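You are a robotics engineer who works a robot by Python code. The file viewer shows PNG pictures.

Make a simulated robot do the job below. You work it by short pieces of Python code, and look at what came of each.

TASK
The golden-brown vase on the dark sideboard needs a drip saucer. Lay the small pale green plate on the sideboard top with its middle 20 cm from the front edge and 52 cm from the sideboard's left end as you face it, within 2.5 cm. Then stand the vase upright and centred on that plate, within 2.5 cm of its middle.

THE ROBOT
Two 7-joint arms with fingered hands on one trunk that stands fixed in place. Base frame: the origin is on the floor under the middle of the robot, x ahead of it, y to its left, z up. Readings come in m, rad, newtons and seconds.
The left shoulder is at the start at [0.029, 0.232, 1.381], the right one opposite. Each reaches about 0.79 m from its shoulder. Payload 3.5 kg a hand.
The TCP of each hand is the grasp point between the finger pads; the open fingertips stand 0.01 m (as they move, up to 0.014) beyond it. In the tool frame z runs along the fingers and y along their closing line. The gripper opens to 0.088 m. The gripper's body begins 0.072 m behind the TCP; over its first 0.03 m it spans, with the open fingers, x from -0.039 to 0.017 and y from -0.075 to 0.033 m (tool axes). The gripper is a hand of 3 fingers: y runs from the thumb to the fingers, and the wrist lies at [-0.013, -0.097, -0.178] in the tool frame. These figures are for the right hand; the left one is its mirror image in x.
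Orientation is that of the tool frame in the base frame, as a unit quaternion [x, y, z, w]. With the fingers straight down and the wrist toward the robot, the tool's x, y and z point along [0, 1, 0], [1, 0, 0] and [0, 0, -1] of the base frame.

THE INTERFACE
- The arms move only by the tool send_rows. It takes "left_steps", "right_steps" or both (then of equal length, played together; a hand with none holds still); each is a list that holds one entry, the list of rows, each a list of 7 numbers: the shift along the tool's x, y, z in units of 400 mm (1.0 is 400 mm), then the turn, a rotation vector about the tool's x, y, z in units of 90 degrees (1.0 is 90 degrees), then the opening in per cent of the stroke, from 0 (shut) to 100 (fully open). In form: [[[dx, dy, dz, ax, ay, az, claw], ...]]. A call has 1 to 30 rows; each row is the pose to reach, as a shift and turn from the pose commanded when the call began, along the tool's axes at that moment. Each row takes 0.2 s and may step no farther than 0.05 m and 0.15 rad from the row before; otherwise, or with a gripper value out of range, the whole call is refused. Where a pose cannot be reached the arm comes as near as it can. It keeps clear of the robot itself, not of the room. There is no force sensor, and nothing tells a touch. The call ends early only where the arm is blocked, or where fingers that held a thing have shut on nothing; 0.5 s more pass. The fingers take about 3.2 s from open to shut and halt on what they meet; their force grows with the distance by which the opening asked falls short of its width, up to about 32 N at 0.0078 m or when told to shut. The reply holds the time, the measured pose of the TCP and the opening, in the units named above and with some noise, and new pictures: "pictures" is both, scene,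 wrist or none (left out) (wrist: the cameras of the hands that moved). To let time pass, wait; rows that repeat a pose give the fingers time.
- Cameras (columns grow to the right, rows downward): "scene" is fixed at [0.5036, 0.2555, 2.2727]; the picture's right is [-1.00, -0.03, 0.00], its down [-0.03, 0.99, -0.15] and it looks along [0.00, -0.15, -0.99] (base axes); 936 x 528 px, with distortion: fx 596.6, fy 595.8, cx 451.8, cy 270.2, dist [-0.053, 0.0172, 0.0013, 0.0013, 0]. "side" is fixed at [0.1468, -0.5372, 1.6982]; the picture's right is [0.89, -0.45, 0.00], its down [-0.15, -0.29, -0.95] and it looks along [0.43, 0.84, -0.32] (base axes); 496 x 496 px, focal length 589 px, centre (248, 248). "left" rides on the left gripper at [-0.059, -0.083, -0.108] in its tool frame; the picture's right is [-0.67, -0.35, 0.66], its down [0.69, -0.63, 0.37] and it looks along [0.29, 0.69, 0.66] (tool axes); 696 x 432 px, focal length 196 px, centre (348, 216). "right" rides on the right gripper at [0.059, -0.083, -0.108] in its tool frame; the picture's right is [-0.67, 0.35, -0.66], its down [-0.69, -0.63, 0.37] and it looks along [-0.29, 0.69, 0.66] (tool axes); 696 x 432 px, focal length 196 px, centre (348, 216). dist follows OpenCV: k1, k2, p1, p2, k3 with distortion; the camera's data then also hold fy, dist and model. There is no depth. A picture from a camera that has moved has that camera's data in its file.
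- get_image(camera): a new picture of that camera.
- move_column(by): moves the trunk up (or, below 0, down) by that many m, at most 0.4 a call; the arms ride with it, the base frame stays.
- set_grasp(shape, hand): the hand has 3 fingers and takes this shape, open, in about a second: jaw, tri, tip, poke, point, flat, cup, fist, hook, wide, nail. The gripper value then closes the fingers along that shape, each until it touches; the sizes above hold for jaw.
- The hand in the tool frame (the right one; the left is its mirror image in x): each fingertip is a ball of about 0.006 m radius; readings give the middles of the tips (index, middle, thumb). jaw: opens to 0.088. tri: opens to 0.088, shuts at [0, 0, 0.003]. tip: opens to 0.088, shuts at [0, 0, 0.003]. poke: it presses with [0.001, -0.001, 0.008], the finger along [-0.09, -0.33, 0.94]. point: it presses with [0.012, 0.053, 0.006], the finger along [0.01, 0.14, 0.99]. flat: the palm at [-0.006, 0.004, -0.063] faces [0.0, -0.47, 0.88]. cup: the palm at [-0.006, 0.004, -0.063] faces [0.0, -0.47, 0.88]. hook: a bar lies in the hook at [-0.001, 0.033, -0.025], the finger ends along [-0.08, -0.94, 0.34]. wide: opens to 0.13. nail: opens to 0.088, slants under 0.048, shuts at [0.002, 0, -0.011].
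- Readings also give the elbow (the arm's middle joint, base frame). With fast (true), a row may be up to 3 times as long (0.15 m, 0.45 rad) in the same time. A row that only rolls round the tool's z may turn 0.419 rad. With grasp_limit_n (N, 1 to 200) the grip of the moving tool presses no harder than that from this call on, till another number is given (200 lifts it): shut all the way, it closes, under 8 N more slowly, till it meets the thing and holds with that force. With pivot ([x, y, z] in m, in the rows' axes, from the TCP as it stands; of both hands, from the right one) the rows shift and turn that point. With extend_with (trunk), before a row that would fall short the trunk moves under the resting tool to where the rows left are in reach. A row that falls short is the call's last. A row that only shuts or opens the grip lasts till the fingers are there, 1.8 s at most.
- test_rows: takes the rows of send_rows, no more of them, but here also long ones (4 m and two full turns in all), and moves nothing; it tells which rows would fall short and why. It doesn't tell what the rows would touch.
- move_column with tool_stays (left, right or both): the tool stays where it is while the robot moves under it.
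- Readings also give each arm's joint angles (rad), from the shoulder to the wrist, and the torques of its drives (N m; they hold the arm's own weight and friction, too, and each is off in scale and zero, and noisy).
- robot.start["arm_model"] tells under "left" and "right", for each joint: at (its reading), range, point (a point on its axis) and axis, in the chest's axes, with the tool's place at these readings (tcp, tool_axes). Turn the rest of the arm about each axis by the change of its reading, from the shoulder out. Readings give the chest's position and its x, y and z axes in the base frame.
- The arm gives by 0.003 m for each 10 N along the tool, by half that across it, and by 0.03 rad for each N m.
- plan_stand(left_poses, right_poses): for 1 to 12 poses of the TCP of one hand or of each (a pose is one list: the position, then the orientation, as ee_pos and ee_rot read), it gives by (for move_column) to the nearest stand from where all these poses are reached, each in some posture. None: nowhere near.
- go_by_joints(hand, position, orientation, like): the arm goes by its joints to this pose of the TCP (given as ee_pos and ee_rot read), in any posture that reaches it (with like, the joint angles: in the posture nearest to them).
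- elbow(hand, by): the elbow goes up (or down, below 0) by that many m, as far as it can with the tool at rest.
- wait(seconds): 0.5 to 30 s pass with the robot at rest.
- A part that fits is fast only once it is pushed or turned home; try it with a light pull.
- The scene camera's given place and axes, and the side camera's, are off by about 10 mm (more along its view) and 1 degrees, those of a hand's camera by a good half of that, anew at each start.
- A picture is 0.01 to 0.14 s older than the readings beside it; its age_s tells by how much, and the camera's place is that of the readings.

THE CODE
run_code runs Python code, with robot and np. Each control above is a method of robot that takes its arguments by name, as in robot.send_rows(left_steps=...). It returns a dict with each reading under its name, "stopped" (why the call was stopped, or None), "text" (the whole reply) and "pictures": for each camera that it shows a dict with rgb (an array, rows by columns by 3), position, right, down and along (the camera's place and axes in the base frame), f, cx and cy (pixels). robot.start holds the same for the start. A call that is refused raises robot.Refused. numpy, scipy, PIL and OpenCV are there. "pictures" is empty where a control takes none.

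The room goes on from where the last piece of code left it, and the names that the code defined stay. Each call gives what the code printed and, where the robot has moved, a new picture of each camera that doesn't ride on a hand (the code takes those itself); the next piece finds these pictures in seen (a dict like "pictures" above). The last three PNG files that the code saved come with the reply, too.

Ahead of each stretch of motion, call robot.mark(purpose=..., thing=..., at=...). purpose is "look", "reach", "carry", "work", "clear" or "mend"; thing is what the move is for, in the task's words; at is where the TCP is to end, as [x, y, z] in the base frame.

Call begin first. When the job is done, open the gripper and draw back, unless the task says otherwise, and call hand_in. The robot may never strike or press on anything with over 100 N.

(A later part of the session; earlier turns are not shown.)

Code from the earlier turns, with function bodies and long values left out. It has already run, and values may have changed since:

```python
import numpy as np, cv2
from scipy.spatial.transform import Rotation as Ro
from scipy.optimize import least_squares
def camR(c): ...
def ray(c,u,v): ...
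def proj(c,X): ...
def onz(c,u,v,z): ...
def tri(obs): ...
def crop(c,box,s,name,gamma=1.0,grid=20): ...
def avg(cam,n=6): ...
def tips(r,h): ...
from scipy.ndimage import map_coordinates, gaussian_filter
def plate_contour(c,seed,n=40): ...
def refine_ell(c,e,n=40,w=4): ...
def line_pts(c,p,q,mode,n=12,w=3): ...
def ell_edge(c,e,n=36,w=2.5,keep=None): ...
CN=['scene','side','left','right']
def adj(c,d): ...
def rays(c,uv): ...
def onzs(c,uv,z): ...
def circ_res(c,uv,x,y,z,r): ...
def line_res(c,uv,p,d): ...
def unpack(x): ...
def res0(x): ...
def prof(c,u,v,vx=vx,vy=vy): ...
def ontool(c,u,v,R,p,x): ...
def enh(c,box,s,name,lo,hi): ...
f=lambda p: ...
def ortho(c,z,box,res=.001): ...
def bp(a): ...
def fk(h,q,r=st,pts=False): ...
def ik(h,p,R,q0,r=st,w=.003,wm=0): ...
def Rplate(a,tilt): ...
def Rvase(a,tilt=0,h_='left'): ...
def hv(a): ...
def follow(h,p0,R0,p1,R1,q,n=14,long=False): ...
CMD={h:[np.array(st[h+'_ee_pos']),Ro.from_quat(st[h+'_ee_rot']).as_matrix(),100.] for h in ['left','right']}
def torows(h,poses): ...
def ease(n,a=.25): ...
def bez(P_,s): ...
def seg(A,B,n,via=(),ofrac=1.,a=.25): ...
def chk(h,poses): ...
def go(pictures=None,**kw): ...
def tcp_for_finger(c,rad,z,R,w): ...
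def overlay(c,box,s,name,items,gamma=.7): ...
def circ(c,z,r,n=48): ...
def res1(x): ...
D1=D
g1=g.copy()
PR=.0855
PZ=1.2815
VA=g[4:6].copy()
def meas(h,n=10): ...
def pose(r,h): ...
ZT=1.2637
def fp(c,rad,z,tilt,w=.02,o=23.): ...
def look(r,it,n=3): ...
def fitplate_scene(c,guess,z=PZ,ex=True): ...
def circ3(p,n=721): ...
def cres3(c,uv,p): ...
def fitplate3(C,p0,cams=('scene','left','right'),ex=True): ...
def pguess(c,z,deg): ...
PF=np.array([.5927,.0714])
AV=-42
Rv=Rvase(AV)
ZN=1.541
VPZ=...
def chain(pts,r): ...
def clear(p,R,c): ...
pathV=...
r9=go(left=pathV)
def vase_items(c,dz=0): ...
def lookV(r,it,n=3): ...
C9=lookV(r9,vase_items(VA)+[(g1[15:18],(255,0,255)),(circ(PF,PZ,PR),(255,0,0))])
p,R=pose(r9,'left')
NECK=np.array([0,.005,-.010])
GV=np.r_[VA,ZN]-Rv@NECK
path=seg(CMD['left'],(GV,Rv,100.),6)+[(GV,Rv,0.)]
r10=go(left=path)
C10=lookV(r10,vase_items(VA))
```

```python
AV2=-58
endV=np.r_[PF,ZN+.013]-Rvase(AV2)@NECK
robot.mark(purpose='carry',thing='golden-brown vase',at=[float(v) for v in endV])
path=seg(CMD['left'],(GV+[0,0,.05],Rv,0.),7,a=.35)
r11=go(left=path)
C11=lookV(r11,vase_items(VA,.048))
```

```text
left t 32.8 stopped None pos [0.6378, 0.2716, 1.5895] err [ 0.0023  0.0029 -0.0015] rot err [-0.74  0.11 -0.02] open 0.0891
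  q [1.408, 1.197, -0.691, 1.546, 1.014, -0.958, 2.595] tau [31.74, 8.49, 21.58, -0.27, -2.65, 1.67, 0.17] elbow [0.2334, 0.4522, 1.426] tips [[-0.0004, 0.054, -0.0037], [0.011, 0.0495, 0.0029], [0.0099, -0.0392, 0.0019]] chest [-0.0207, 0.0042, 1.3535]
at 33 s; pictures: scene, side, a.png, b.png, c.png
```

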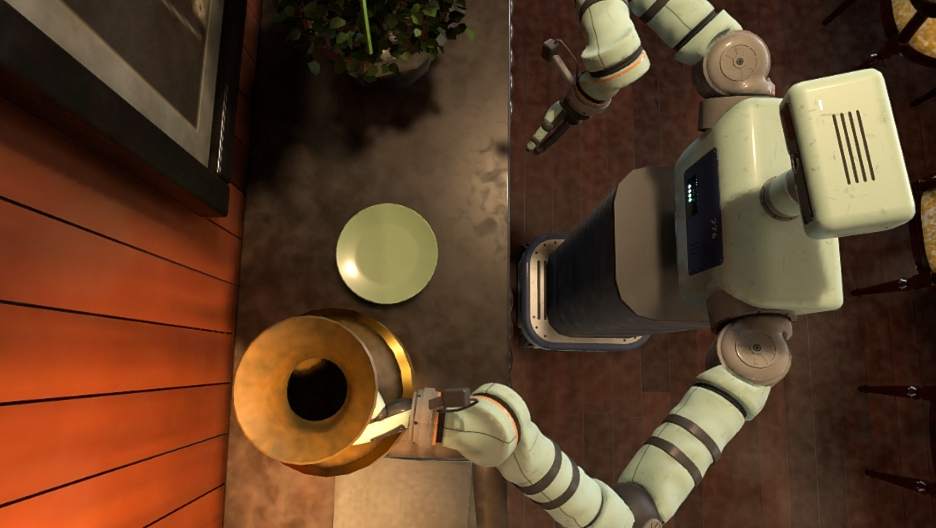

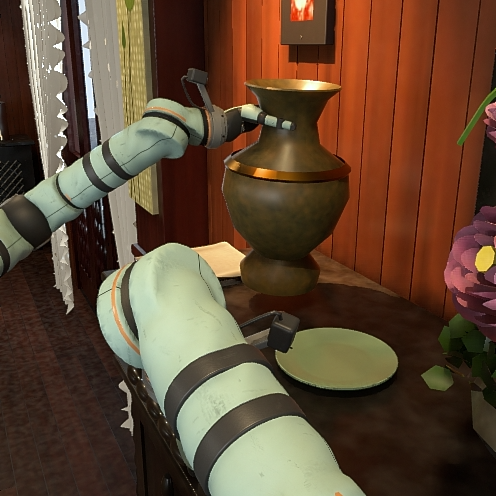

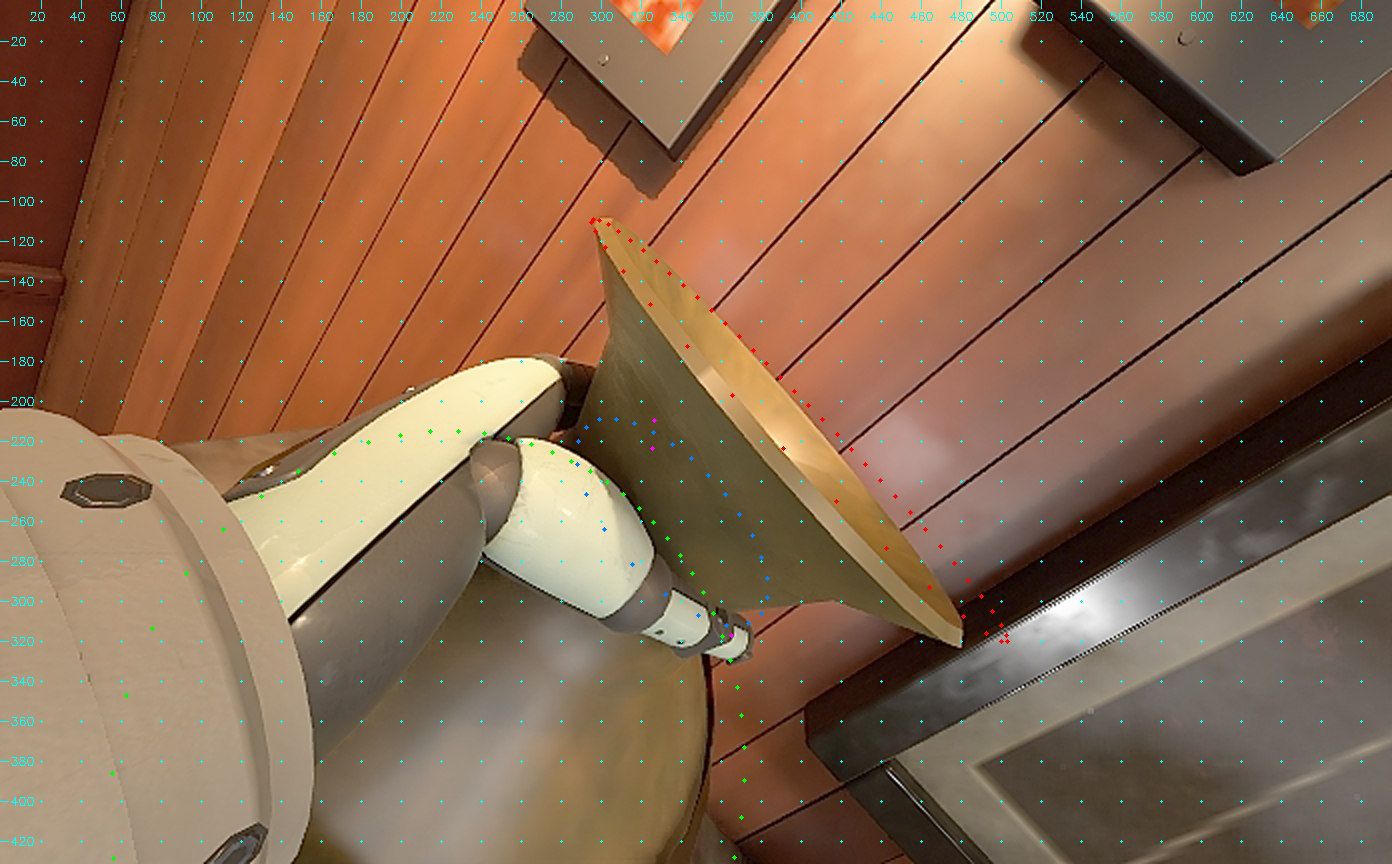

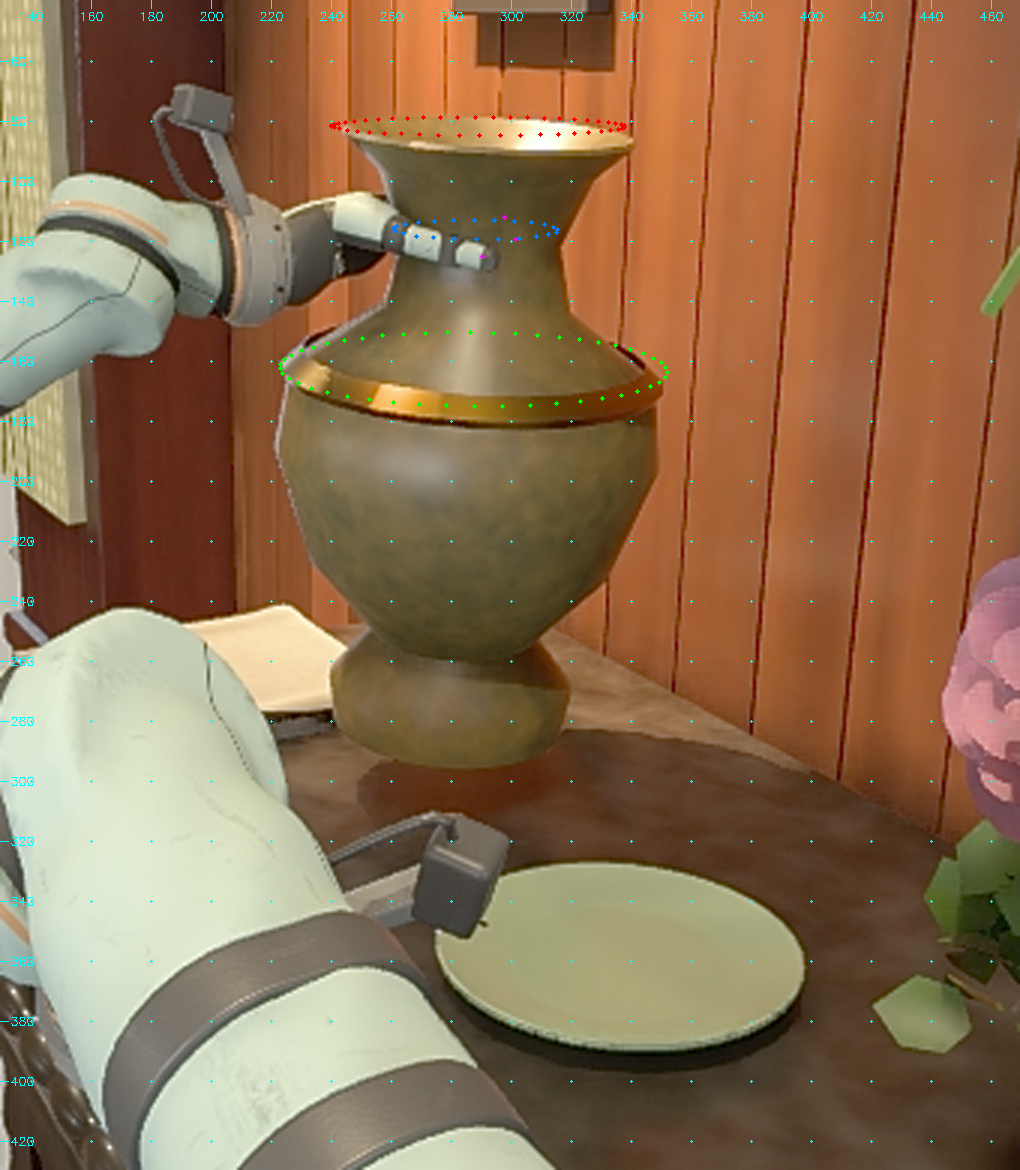

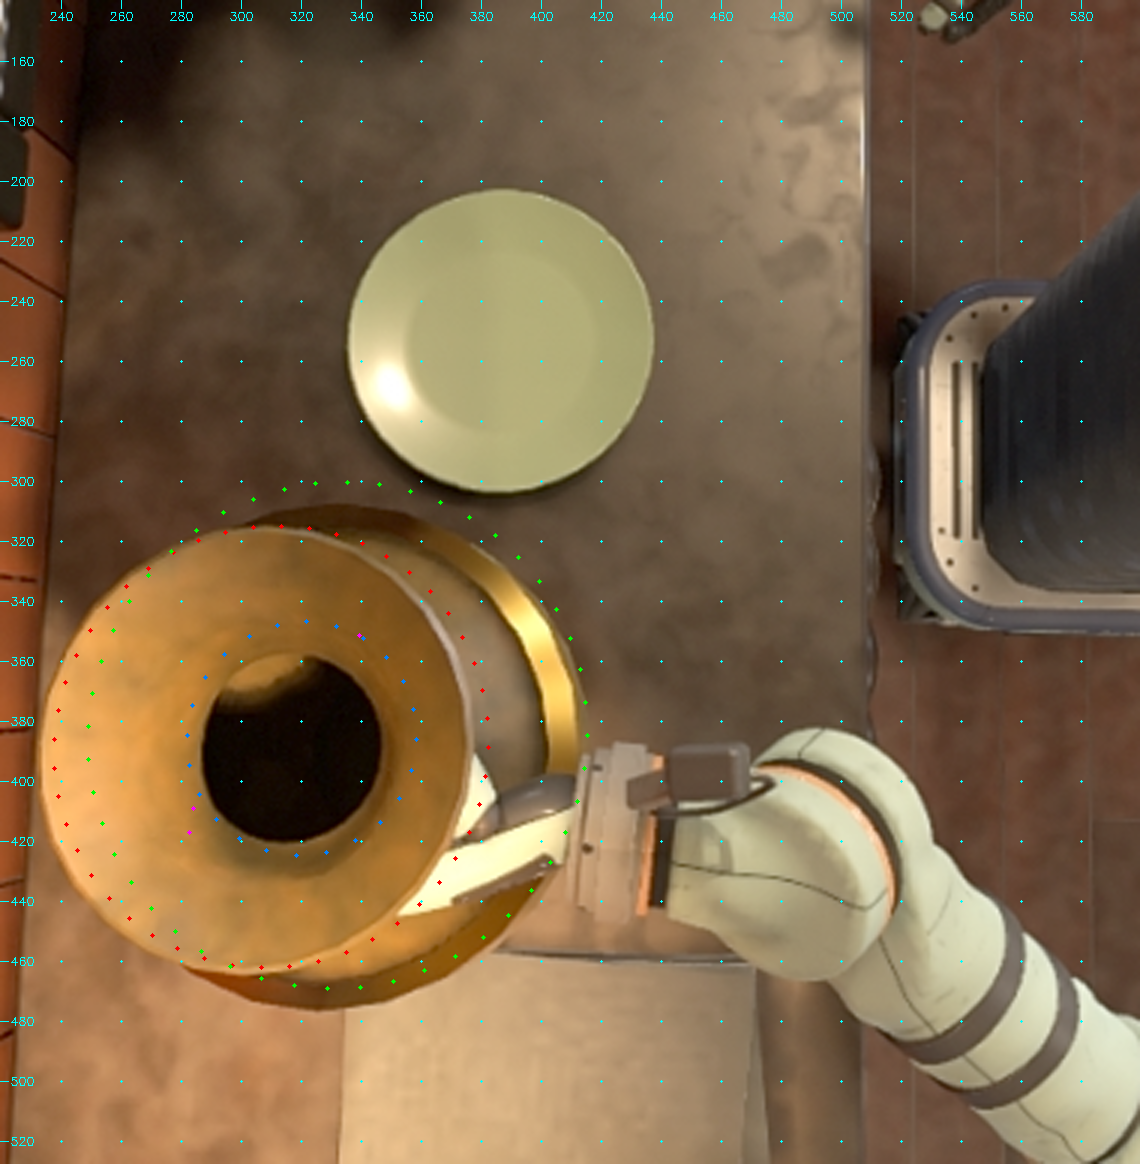

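```python
VH=VPZ[:-1].copy(); VH[:,0]-=ZT
def vframe(p): return p[:3],Ro.from_rotvec([p[3],p[4],0]).as_matrix()
def vpoints(C,p):
    # model points (vase frame) on silhouettes, with image normals
    o,R=vframe(p); out=[]
    c=C['side']; cv_=(c['position']-o)@R; az=np.arctan2(cv_[1],cv_[0]); dist=np.hypot(*cv_[:2])
    for (h0,r0),(h1,r1_) in [(VH[3],VH[4]),(VH[7],VH[8])]:
        k=(r1_-r0)/(h1-h0)
        for s in np.linspace(.2,.9,6):
            h=h0+s*(h1-h0); r=r0+k*(h-h0); da=np.arccos((r+k*(cv_[2]-h))/dist)
            for sg in (1,-1):
                a=az+sg*da; out.append(('side',np.array([r*np.cos(a),r*np.sin(a),h]),np.array([k*np.cos(a),k*np.sin(a),1])))
    def ring(n,h,r,angs):
        for a in angs: out.append((n,np.array([r*np.cos(a),r*np.sin(a),h]),np.array([-np.sin(a),np.cos(a),0])))
    ring('side',VH[9,0]+.001,VH[9,1],az+np.pi+np.linspace(-1,1,9))
    ring('side',0,.064,az+np.linspace(-.8,1,9))
    ring('side',*VH[1],az+np.array([-1.5,-1.45,1.45,1.5]))
    ring('scene',*VH[9],np.linspace(0,2*np.pi,24,endpoint=False))
    rim=proj(C['scene'],o+circ((0,0),*VH[9])@R.T).astype(np.float32)
    for a in np.linspace(0,2*np.pi,60,endpoint=False):
        X=np.array([VH[5,1]*np.cos(a),VH[5,1]*np.sin(a),VH[5,0]]); u=proj(C['scene'],o+R@X)[0]
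        if cv2.pointPolygonTest(rim,(float(u[0]),float(u[1])),True)<-7: ring('scene',*VH[5],[a])
    return out
def fitvase(C,p0):
    p=np.array(p0,float)
    for w in (6,4,2.5,2.5):
        o,R=vframe(p); O=[]; s=np.arange(-w,w+.01,.1)
        for n,X,T in vpoints(C,p):
            u,u2=proj(C[n],np.array([o+R@X,o+R@(X+1e-3*T)])); t=(u2-u)/np.linalg.norm(u2-u); nn=np.array([t[1],-t[0]]); z=u+s[:,None]*nn
            G=sum(np.gradient(gaussian_filter(np.sqrt(map_coordinates(C[n]['rgb'][...,k].astype(float),[z[:,1],z[:,0]],order=1)),5))**2 for k in range(3))
            O.append((n,X,nn,z[np.argmax(G)]))
        def f(p):
            o,R=vframe(p); return np.array([(proj(C[n],o+R@X)[0]-u)@nn for n,X,nn,u in O])
        s_=least_squares(f,p,loss='cauchy',x_scale=[.001]*3+[.01]*2); p=s_.x
    o,R=vframe(p); print('foot',o,'neck',o+R[:,2]*VH[7,0],'lean x,y deg',np.degrees(R[:2,2]).round(1),'res',np.median(abs(s_.fun)).round(2)); return p
v10=fitvase(C10,[*VA,ZT,0,0]); v11=fitvase(C11,[.634,.303,ZT+.041,.07,0.01])
def vitems(p):
    o,R=vframe(p); return [(o+circ((0,0),*VH[i])@R.T,col) for i,col in [(9,(255,0,0)),(5,(0,255,0)),(0,(0,128,255))]]
overlay(C11['side'],(130,40,470,430),3,'b.png',vitems(v11),.6); overlay(C11['scene'],(220,140,600,528),3,'c.png',vitems(v11),.7)
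```

```text
foot [0.6295 0.2775 1.2644] neck [0.6309 0.279  1.5412] lean x,y deg [0.3 0.3] res 0.5
foot [0.6297 0.298  1.3072] neck [0.6374 0.2835 1.5835] lean x,y deg [ 1.6 -3. ] res 0.44
at 33 s; pictures: b.png, c.png
```

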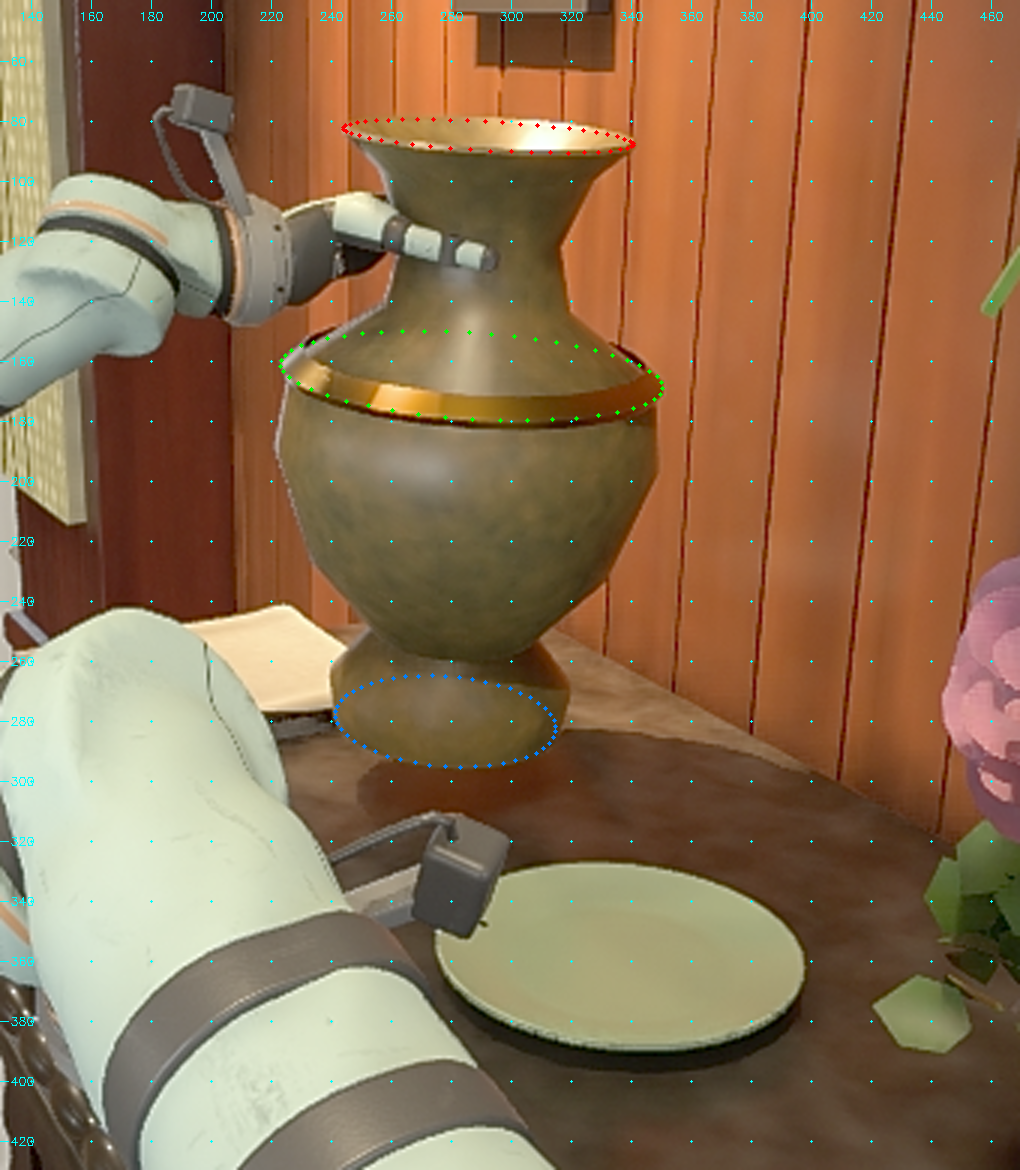

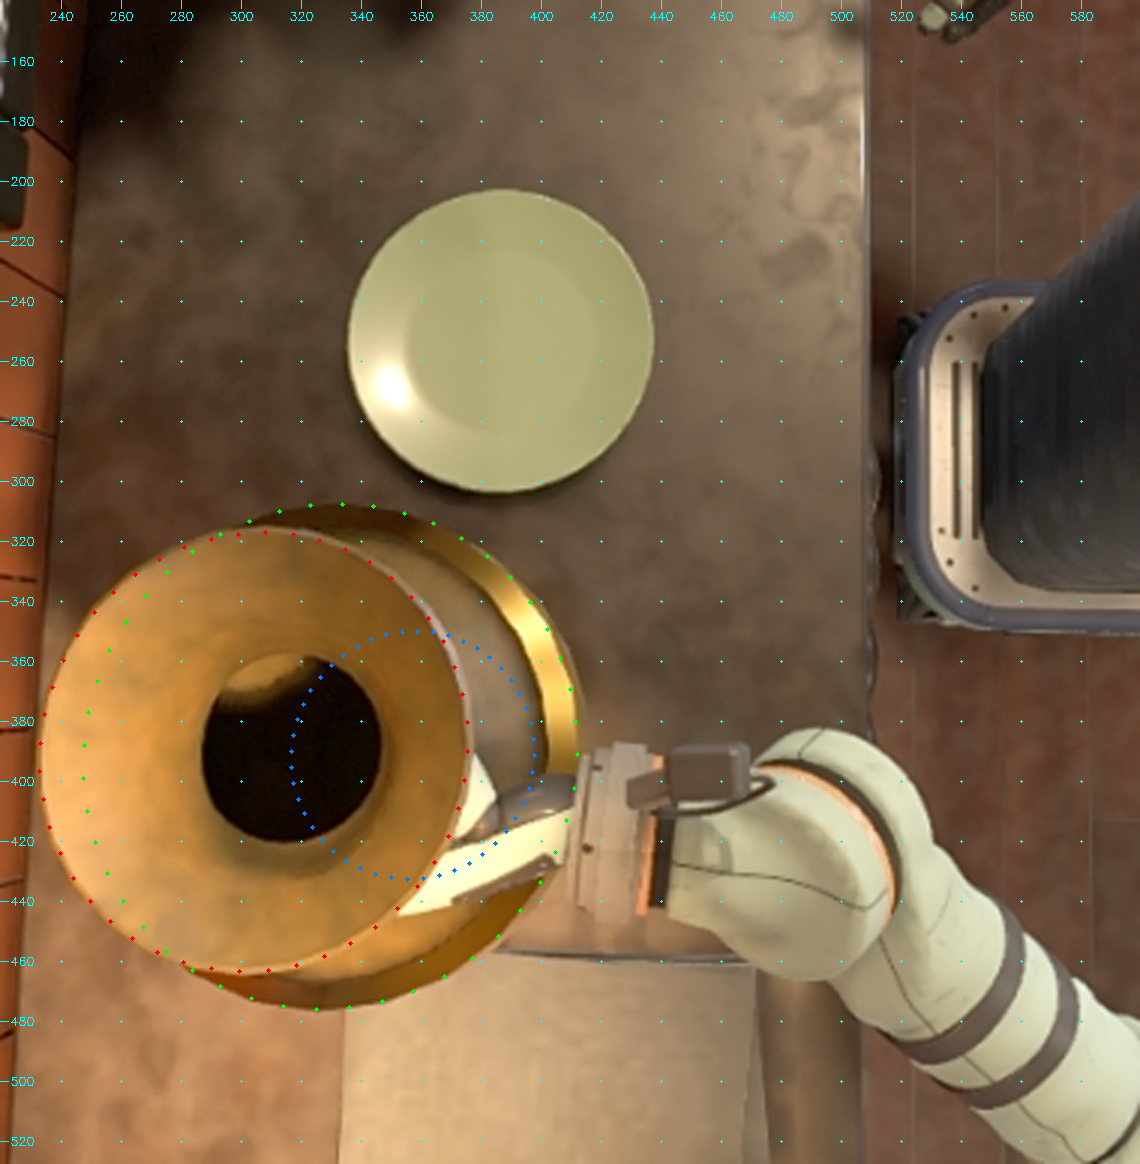

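```python
A=CMD['left']; o,R=vframe(v11); neck=o+R[:,2]*VH[7,0]+[.0005,0,-.0007]
nk=A[1].T@(neck-A[0]); lean=np.radians([1.3,-3.3])*1.25
Rc=Ro.from_rotvec([lean[1],-lean[0],0]).as_matrix()   # turns the lean back
print(np.degrees((Rc@R[:,2])[:2]))
R2=Ro.from_rotvec([0,0,np.radians(AV2-AV)]).as_matrix()@Rc@A[1]
B=(np.r_[PF,VPZ[7,0]+.031]-R2@nk,R2,0.)
path=seg(A,B,15,via=[np.r_[.3*A[0][:2]+.7*B[0][:2],A[0][2]+.005]],a=.4)
print(B[0],chk('left',path)); t=robot.test_rows(left_steps=[torows('left',path)])['text']; print(t)
if t.startswith('every row') and np.abs(np.degrees((Rc@R[:,2])[:2])).max()<1.6:
    r12=go(left=path)
    C12=lookV(r12,vase_items(PF,.031))
    v12=fitvase(C12,[*PF,ZT+.031,0,0])
    it=vitems(v12)+[(circ(PF,PZ,PR),(255,255,0))]
    overlay(C12['side'],(160,40,496,430),3,'b.png',it,.6); overlay(C12['scene'],(220,100,600,450),3,'c.png',it,.7); overlay(C12['right'],(0,232,320,432),4,'a.png',it,.6)
```

```text
[-0.0393  1.1073]
[0.5863 0.0585 1.5807] (15, np.float64(0.0261), 0.032)
every row is in reach
left fingertips at the last pose, as now bent (base frame): [[0.629, 0.09, 1.58], [0.629, 0.082, 1.568], [0.552, 0.035, 1.572]]
left t 37.0 stopped None pos [0.585, 0.0589, 1.5799] err [-0.0013  0.0004 -0.0008] rot err [ 0.2   0.17 -0.07] open 0.0891
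  q [1.388, 0.757, -0.531, 1.733, 0.869, -1.225, 2.756] tau [32.0, 7.07, 19.8, 0.8, -3.11, 1.56, 0.19] elbow [0.3065, 0.359, 1.3805] tips [[-0.0011, 0.055, -0.0031], [0.011, 0.0495, 0.0029], [0.0107, -0.0406, 0.0022]] chest [-0.0218, 0.0005, 1.3541]
foot [0.5838 0.0762 1.2967] neck [0.5854 0.0693 1.5734] lean x,y deg [ 0.3 -1.4] res 0.49
at 37 s; pictures: scene, side, b.png, c.png, a.png
```

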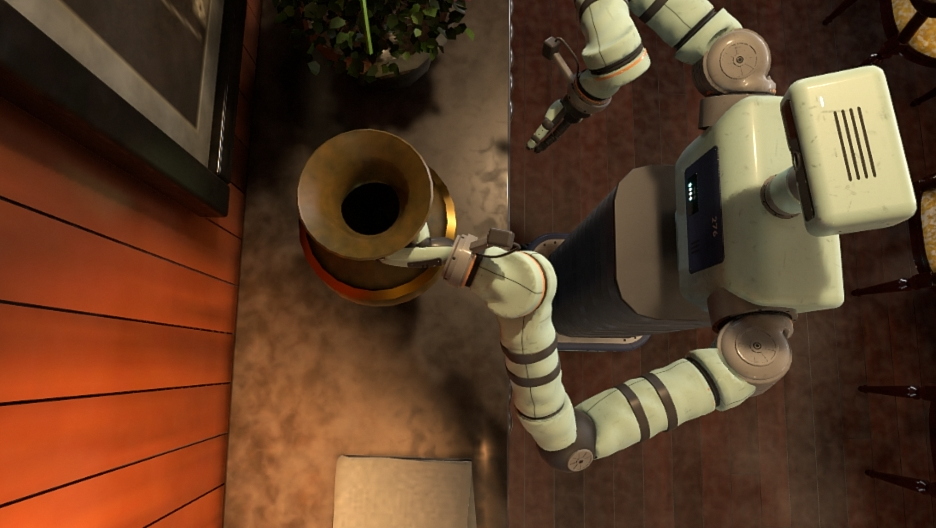

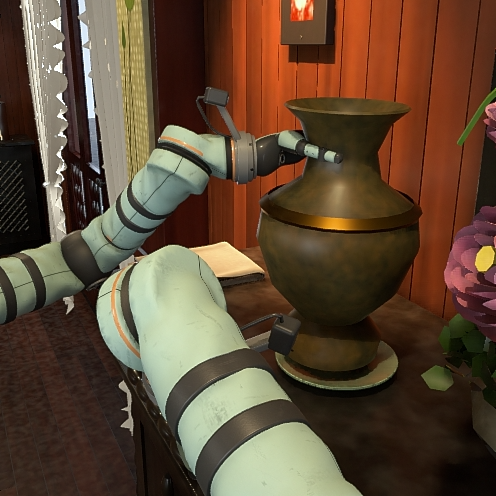

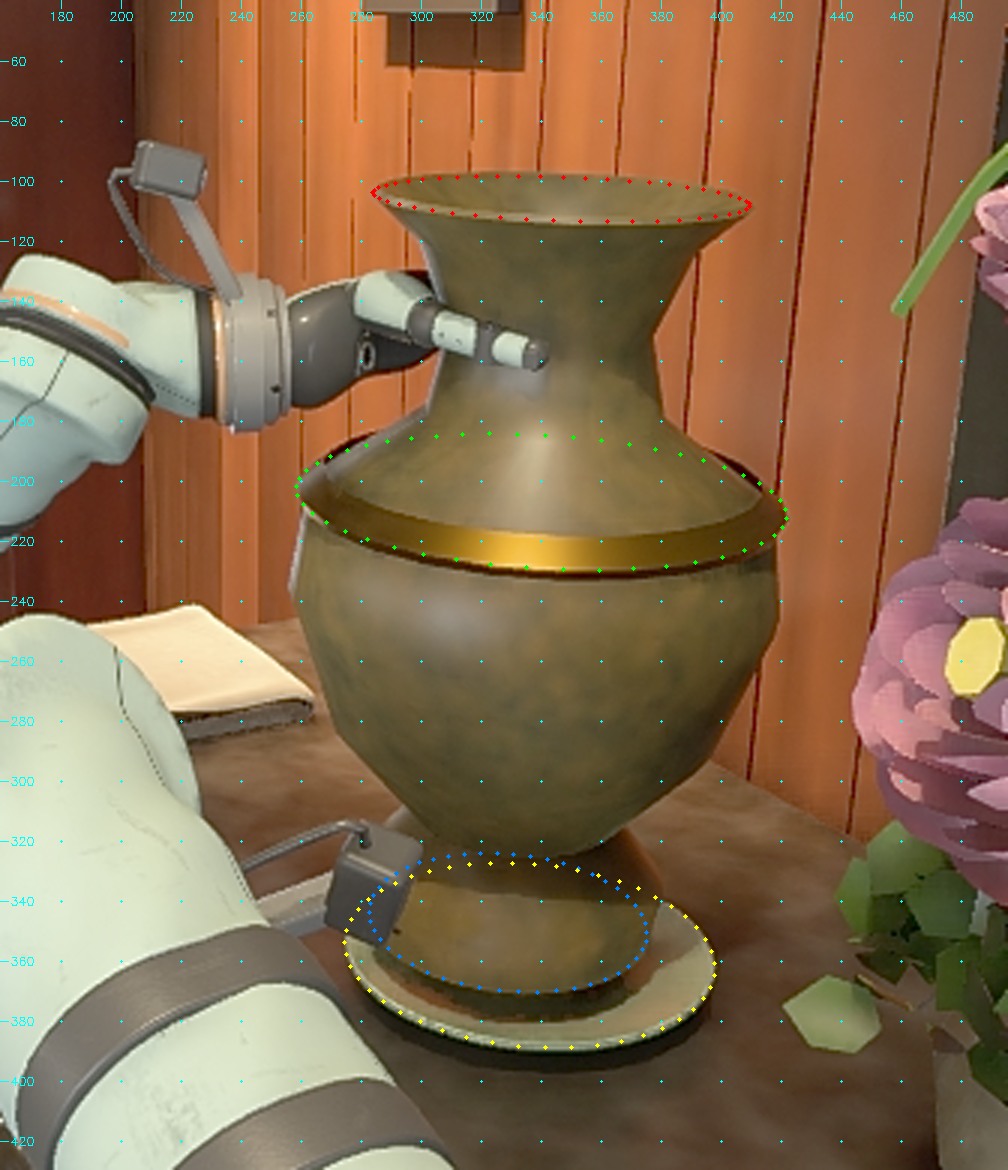

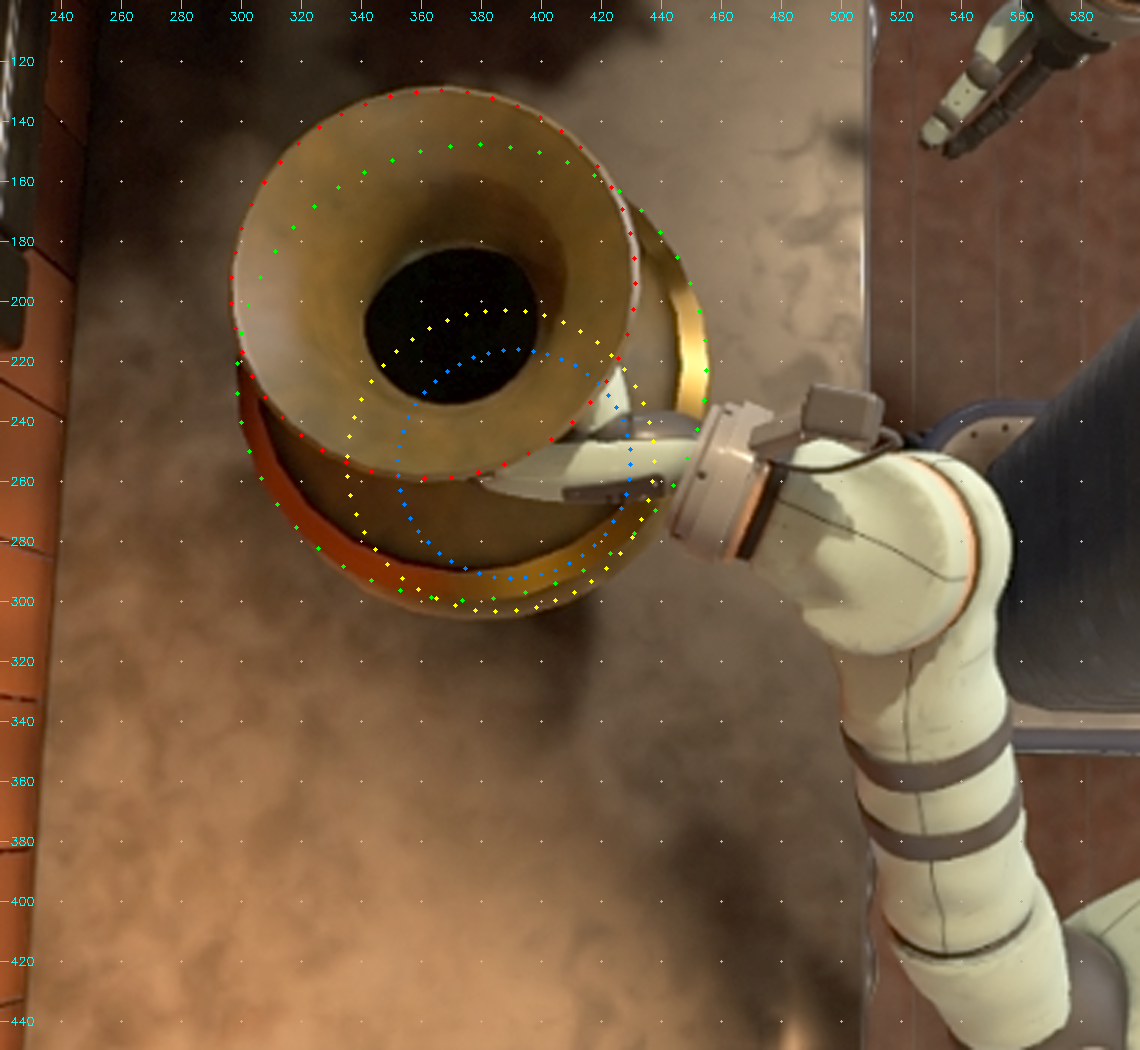

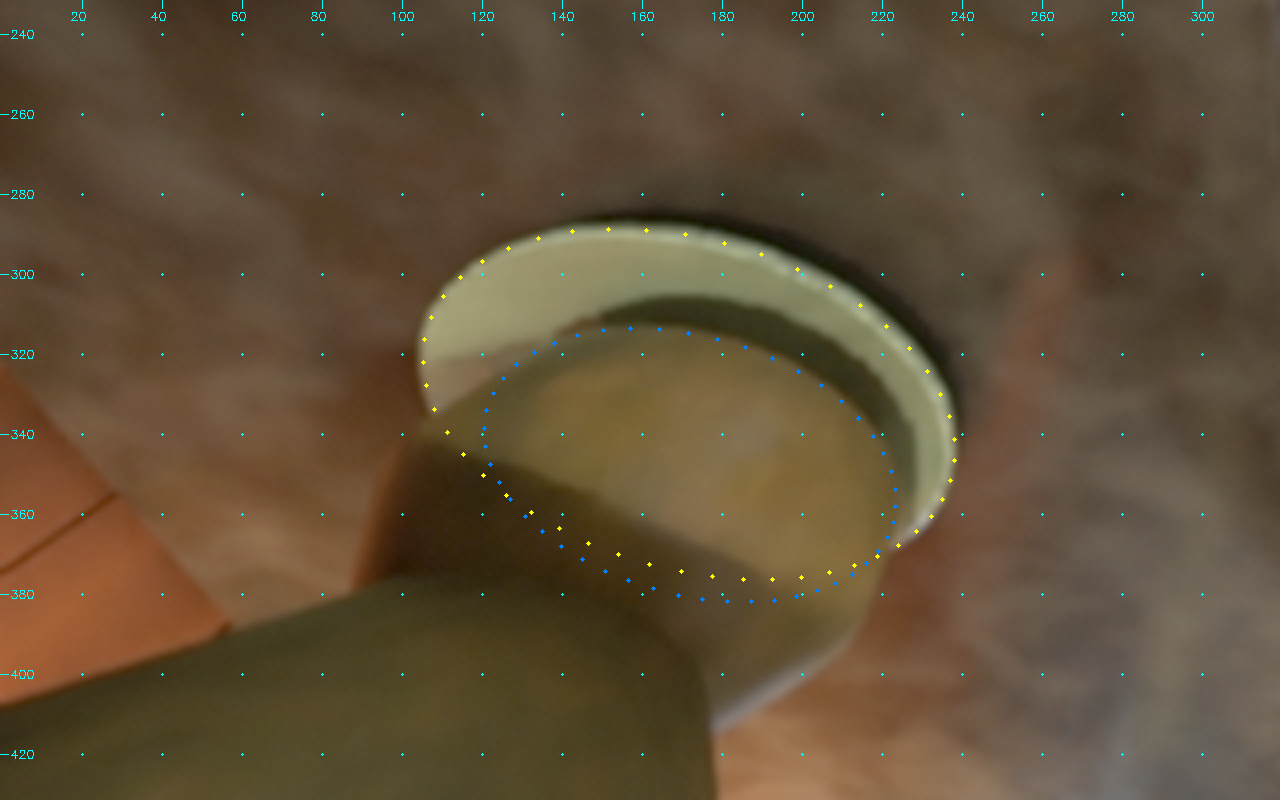

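```python
A=CMD['left']; R3=Ro.from_rotvec([-np.radians(1.5),0,0]).as_matrix()@A[1]
TD=(np.r_[A[0][:2]+[.008,-.001],1.5617],R3,0.)
FIN=(np.r_[TD[0][:2]+[.003,.0035],1.5553],Rvase(AV2),0.)
def mix(A,B,s,sz=None,sr=None):
    p=A[0]+s*(B[0]-A[0])
    if sz is not None: p[2]=A[0][2]+sz*(B[0][2]-A[0][2])
    return (p,Ro.from_rotvec(Ro.from_matrix(B[1]@A[1].T).as_rotvec()*(s if sr is None else sr)).as_matrix()@A[1],0.)
path=[mix(A,TD,s,z) for s,z in [(.15,.08),(.45,.25),(.75,.45),(.95,.64),(1,.79),(1,.91),(1,1)]]+[mix(TD,FIN,s,None,k) for s,k in [(.25,.08),(.5,.3),(.72,.55),(.9,.8),(1,1)]]
print(FIN[0],np.r_[PF,ZN+.014]-Rvase(AV2)@NECK,chk('left',path))
robot.mark(purpose='carry',thing='golden-brown vase',at=[float(v) for v in FIN[0]])
r13=go(left=path)
C13=lookV(r13,[]); v13=fitvase(C13,[*PF,ZT+.014,0,0])
it=vitems(v13)+[(circ(PF,PZ,PR),(255,255,0))]
overlay(C13['side'],(160,40,496,430),3,'b.png',it,.6); overlay(C13['scene'],(220,100,600,450),3,'c.png',it,.7); overlay(C13['right'],(0,232,320,432),4,'a.png',it,.6)
```

```text
[0.5973 0.061  1.5553] [0.5938 0.0603 1.555 ] (12, np.float64(0.0045), 0.026)
left t 39.9 stopped None pos [0.5936, 0.0596, 1.5586] err [-0.0037 -0.0014  0.0033] rot err [-0.43  0.24 -0.2 ] open 0.0891
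  q [1.321, 0.689, -0.454, 1.709, 0.869, -1.244, 2.599] tau [22.25, 5.66, 12.06, 0.21, -1.93, 0.2, -0.37] elbow [0.3089, 0.3484, 1.3519] tips [[-0.0025, 0.0542, -0.0034], [0.0083, 0.0492, 0.0036], [0.0059, -0.04, 0.0027]] chest [-0.0235, -0.0009, 1.3523]
foot [0.5921 0.0717 1.2787] neck [0.5936 0.0702 1.5555] lean x,y deg [ 0.3 -0.3] res 0.5
at 40 s; pictures: scene, side, b.png, c.png, a.png
```

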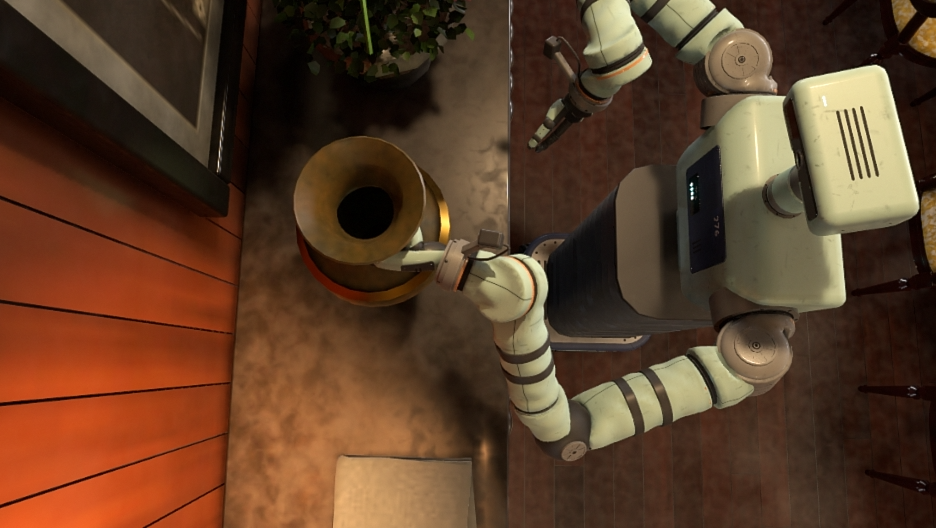

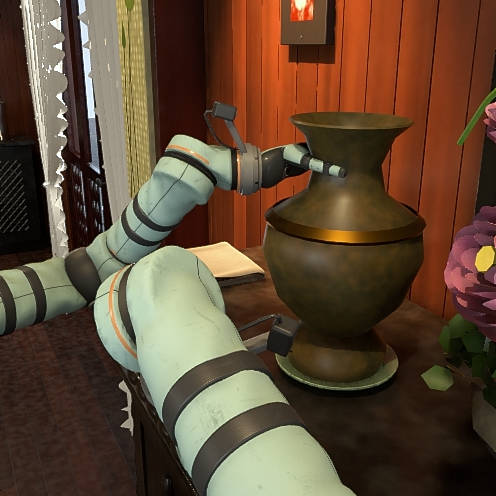

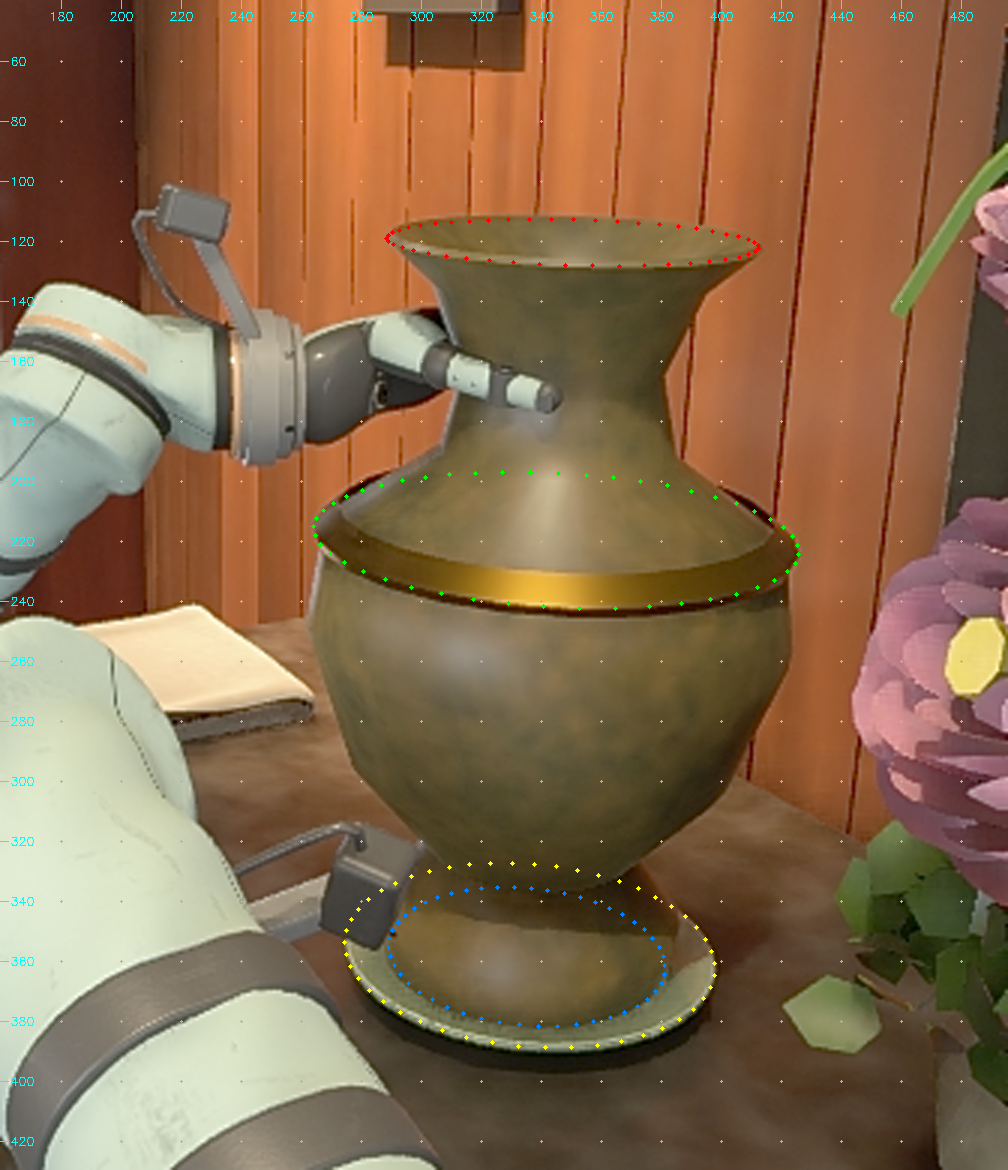

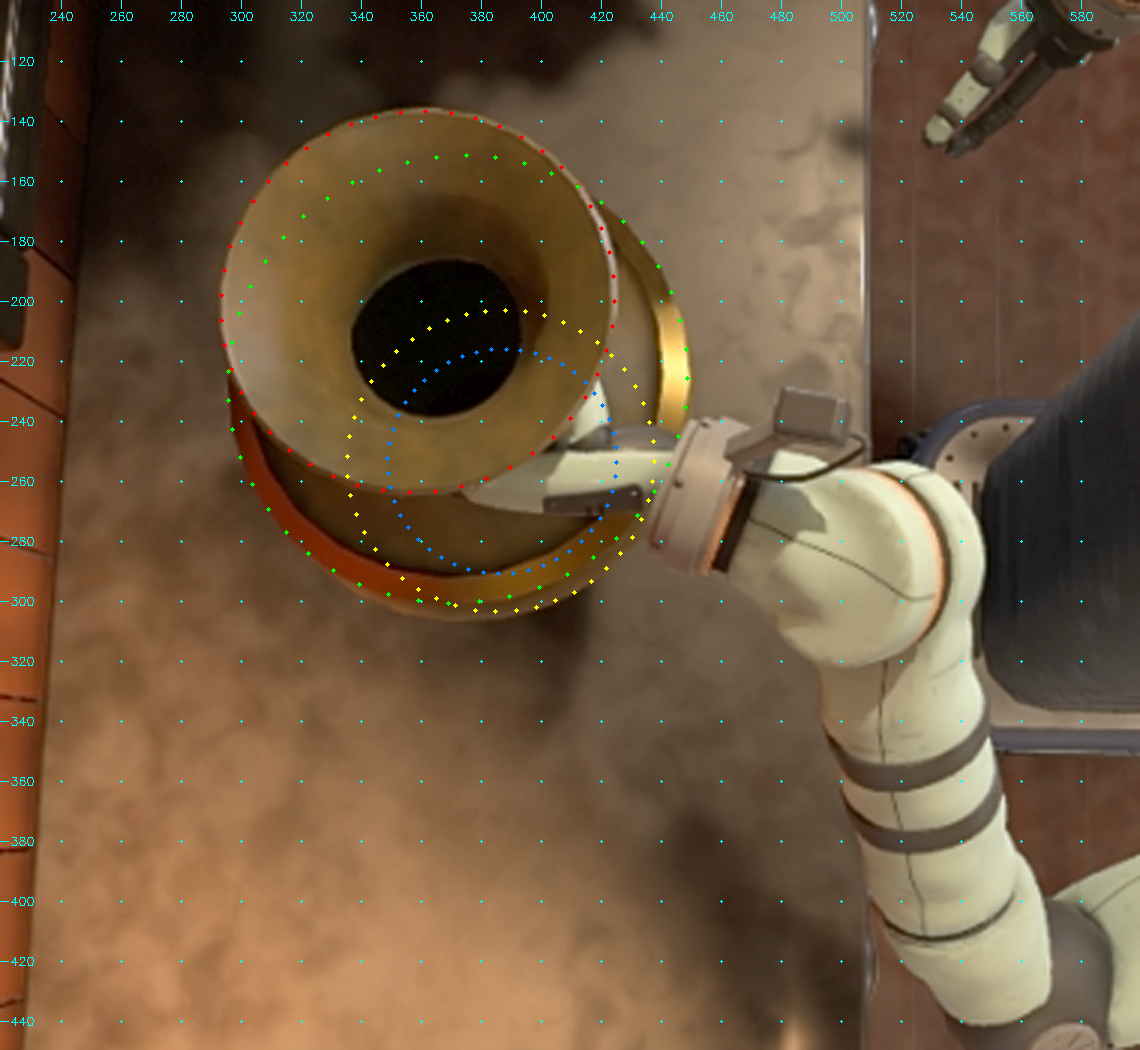

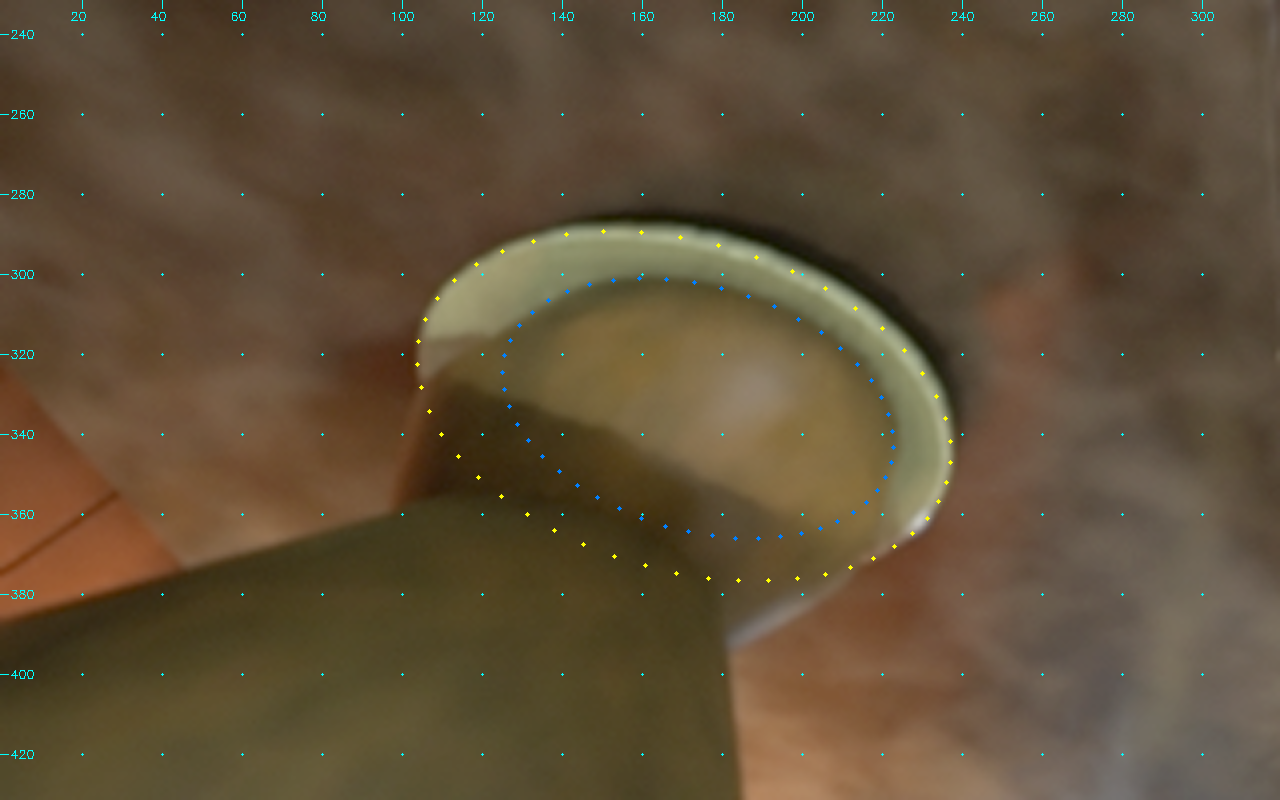

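```python
A=CMD['left']; Q=A[0]+[-.001,0,-.0035]
out=(Q-A[1][:,2]*.13+[-.06,0,0],Rvase(-50),100.)
robot.mark(purpose='clear',thing='golden-brown vase',at=[float(v) for v in out[0]])
r14=go(left=[(A[0]+[-.0005,0,-.002],A[1],0.),(Q,A[1],60.),(Q,A[1],100.)])
C14=lookV(r14,[]); v14=fitvase(C14,v13)
A=CMD['left']; rv=Ro.from_matrix(out[1]@A[1].T).as_rotvec()
pathO=[(bez([A[0],A[0]-A[1][:,2]*.11,out[0]],s),Ro.from_rotvec(rv*s*s).as_matrix()@A[1],100.) for s in ease(11,.35)]
print(out[0],chk('left',pathO),[clear(p-[0,0,.0145],R,PF) for p,R,o in pathO]); print(robot.test_rows(left_steps=[torows('left',pathO)])['text'])
```

```text
left t 42.5 stopped None pos [0.5945, 0.0617, 1.5519] err [-0.0018  0.0007  0.0001] rot err [ 0.07 -0.04 -0.13] open 0.1293
  q [1.304, 0.686, -0.457, 1.709, 0.85, -1.225, 2.587] tau [16.2, 3.64, 7.32, 0.22, -0.42, 0.12, -0.06] elbow [0.3121, 0.3486, 1.3471] tips [[-0.0046, 0.0697, -0.0121], [0.0083, 0.0714, -0.0116], [-0.0001, -0.0708, -0.0136]] chest [-0.026, -0.0013, 1.3527]
foot [0.5914 0.0708 1.2791] neck [0.5935 0.0711 1.5559] lean x,y deg [0.4 0.1] res 0.45
[0.4674 0.1712 1.5518] (11, np.float64(0.0254), 0.027) [(np.float64(0.0101), 30), (np.float64(0.0152), 11), (np.float64(0.0206), 11), (np.float64(0.0322), 11), (np.float64(0.0413), 23), (np.float64(0.0509), 23), (np.float64(0.0605), 23), (np.float64(0.0694), 23), (np.float64(0.0765), 23), (np.float64(0.0811), 23), (np.float64(0.0826), 23)]
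every row is in reach
left fingertips at the last pose, as now bent (base frame): [[0.512, 0.226, 1.557], [0.513, 0.226, 1.543], [0.403, 0.136, 1.552]]
at 43 s; pictures: scene, side, a.png, b.png, c.png
```

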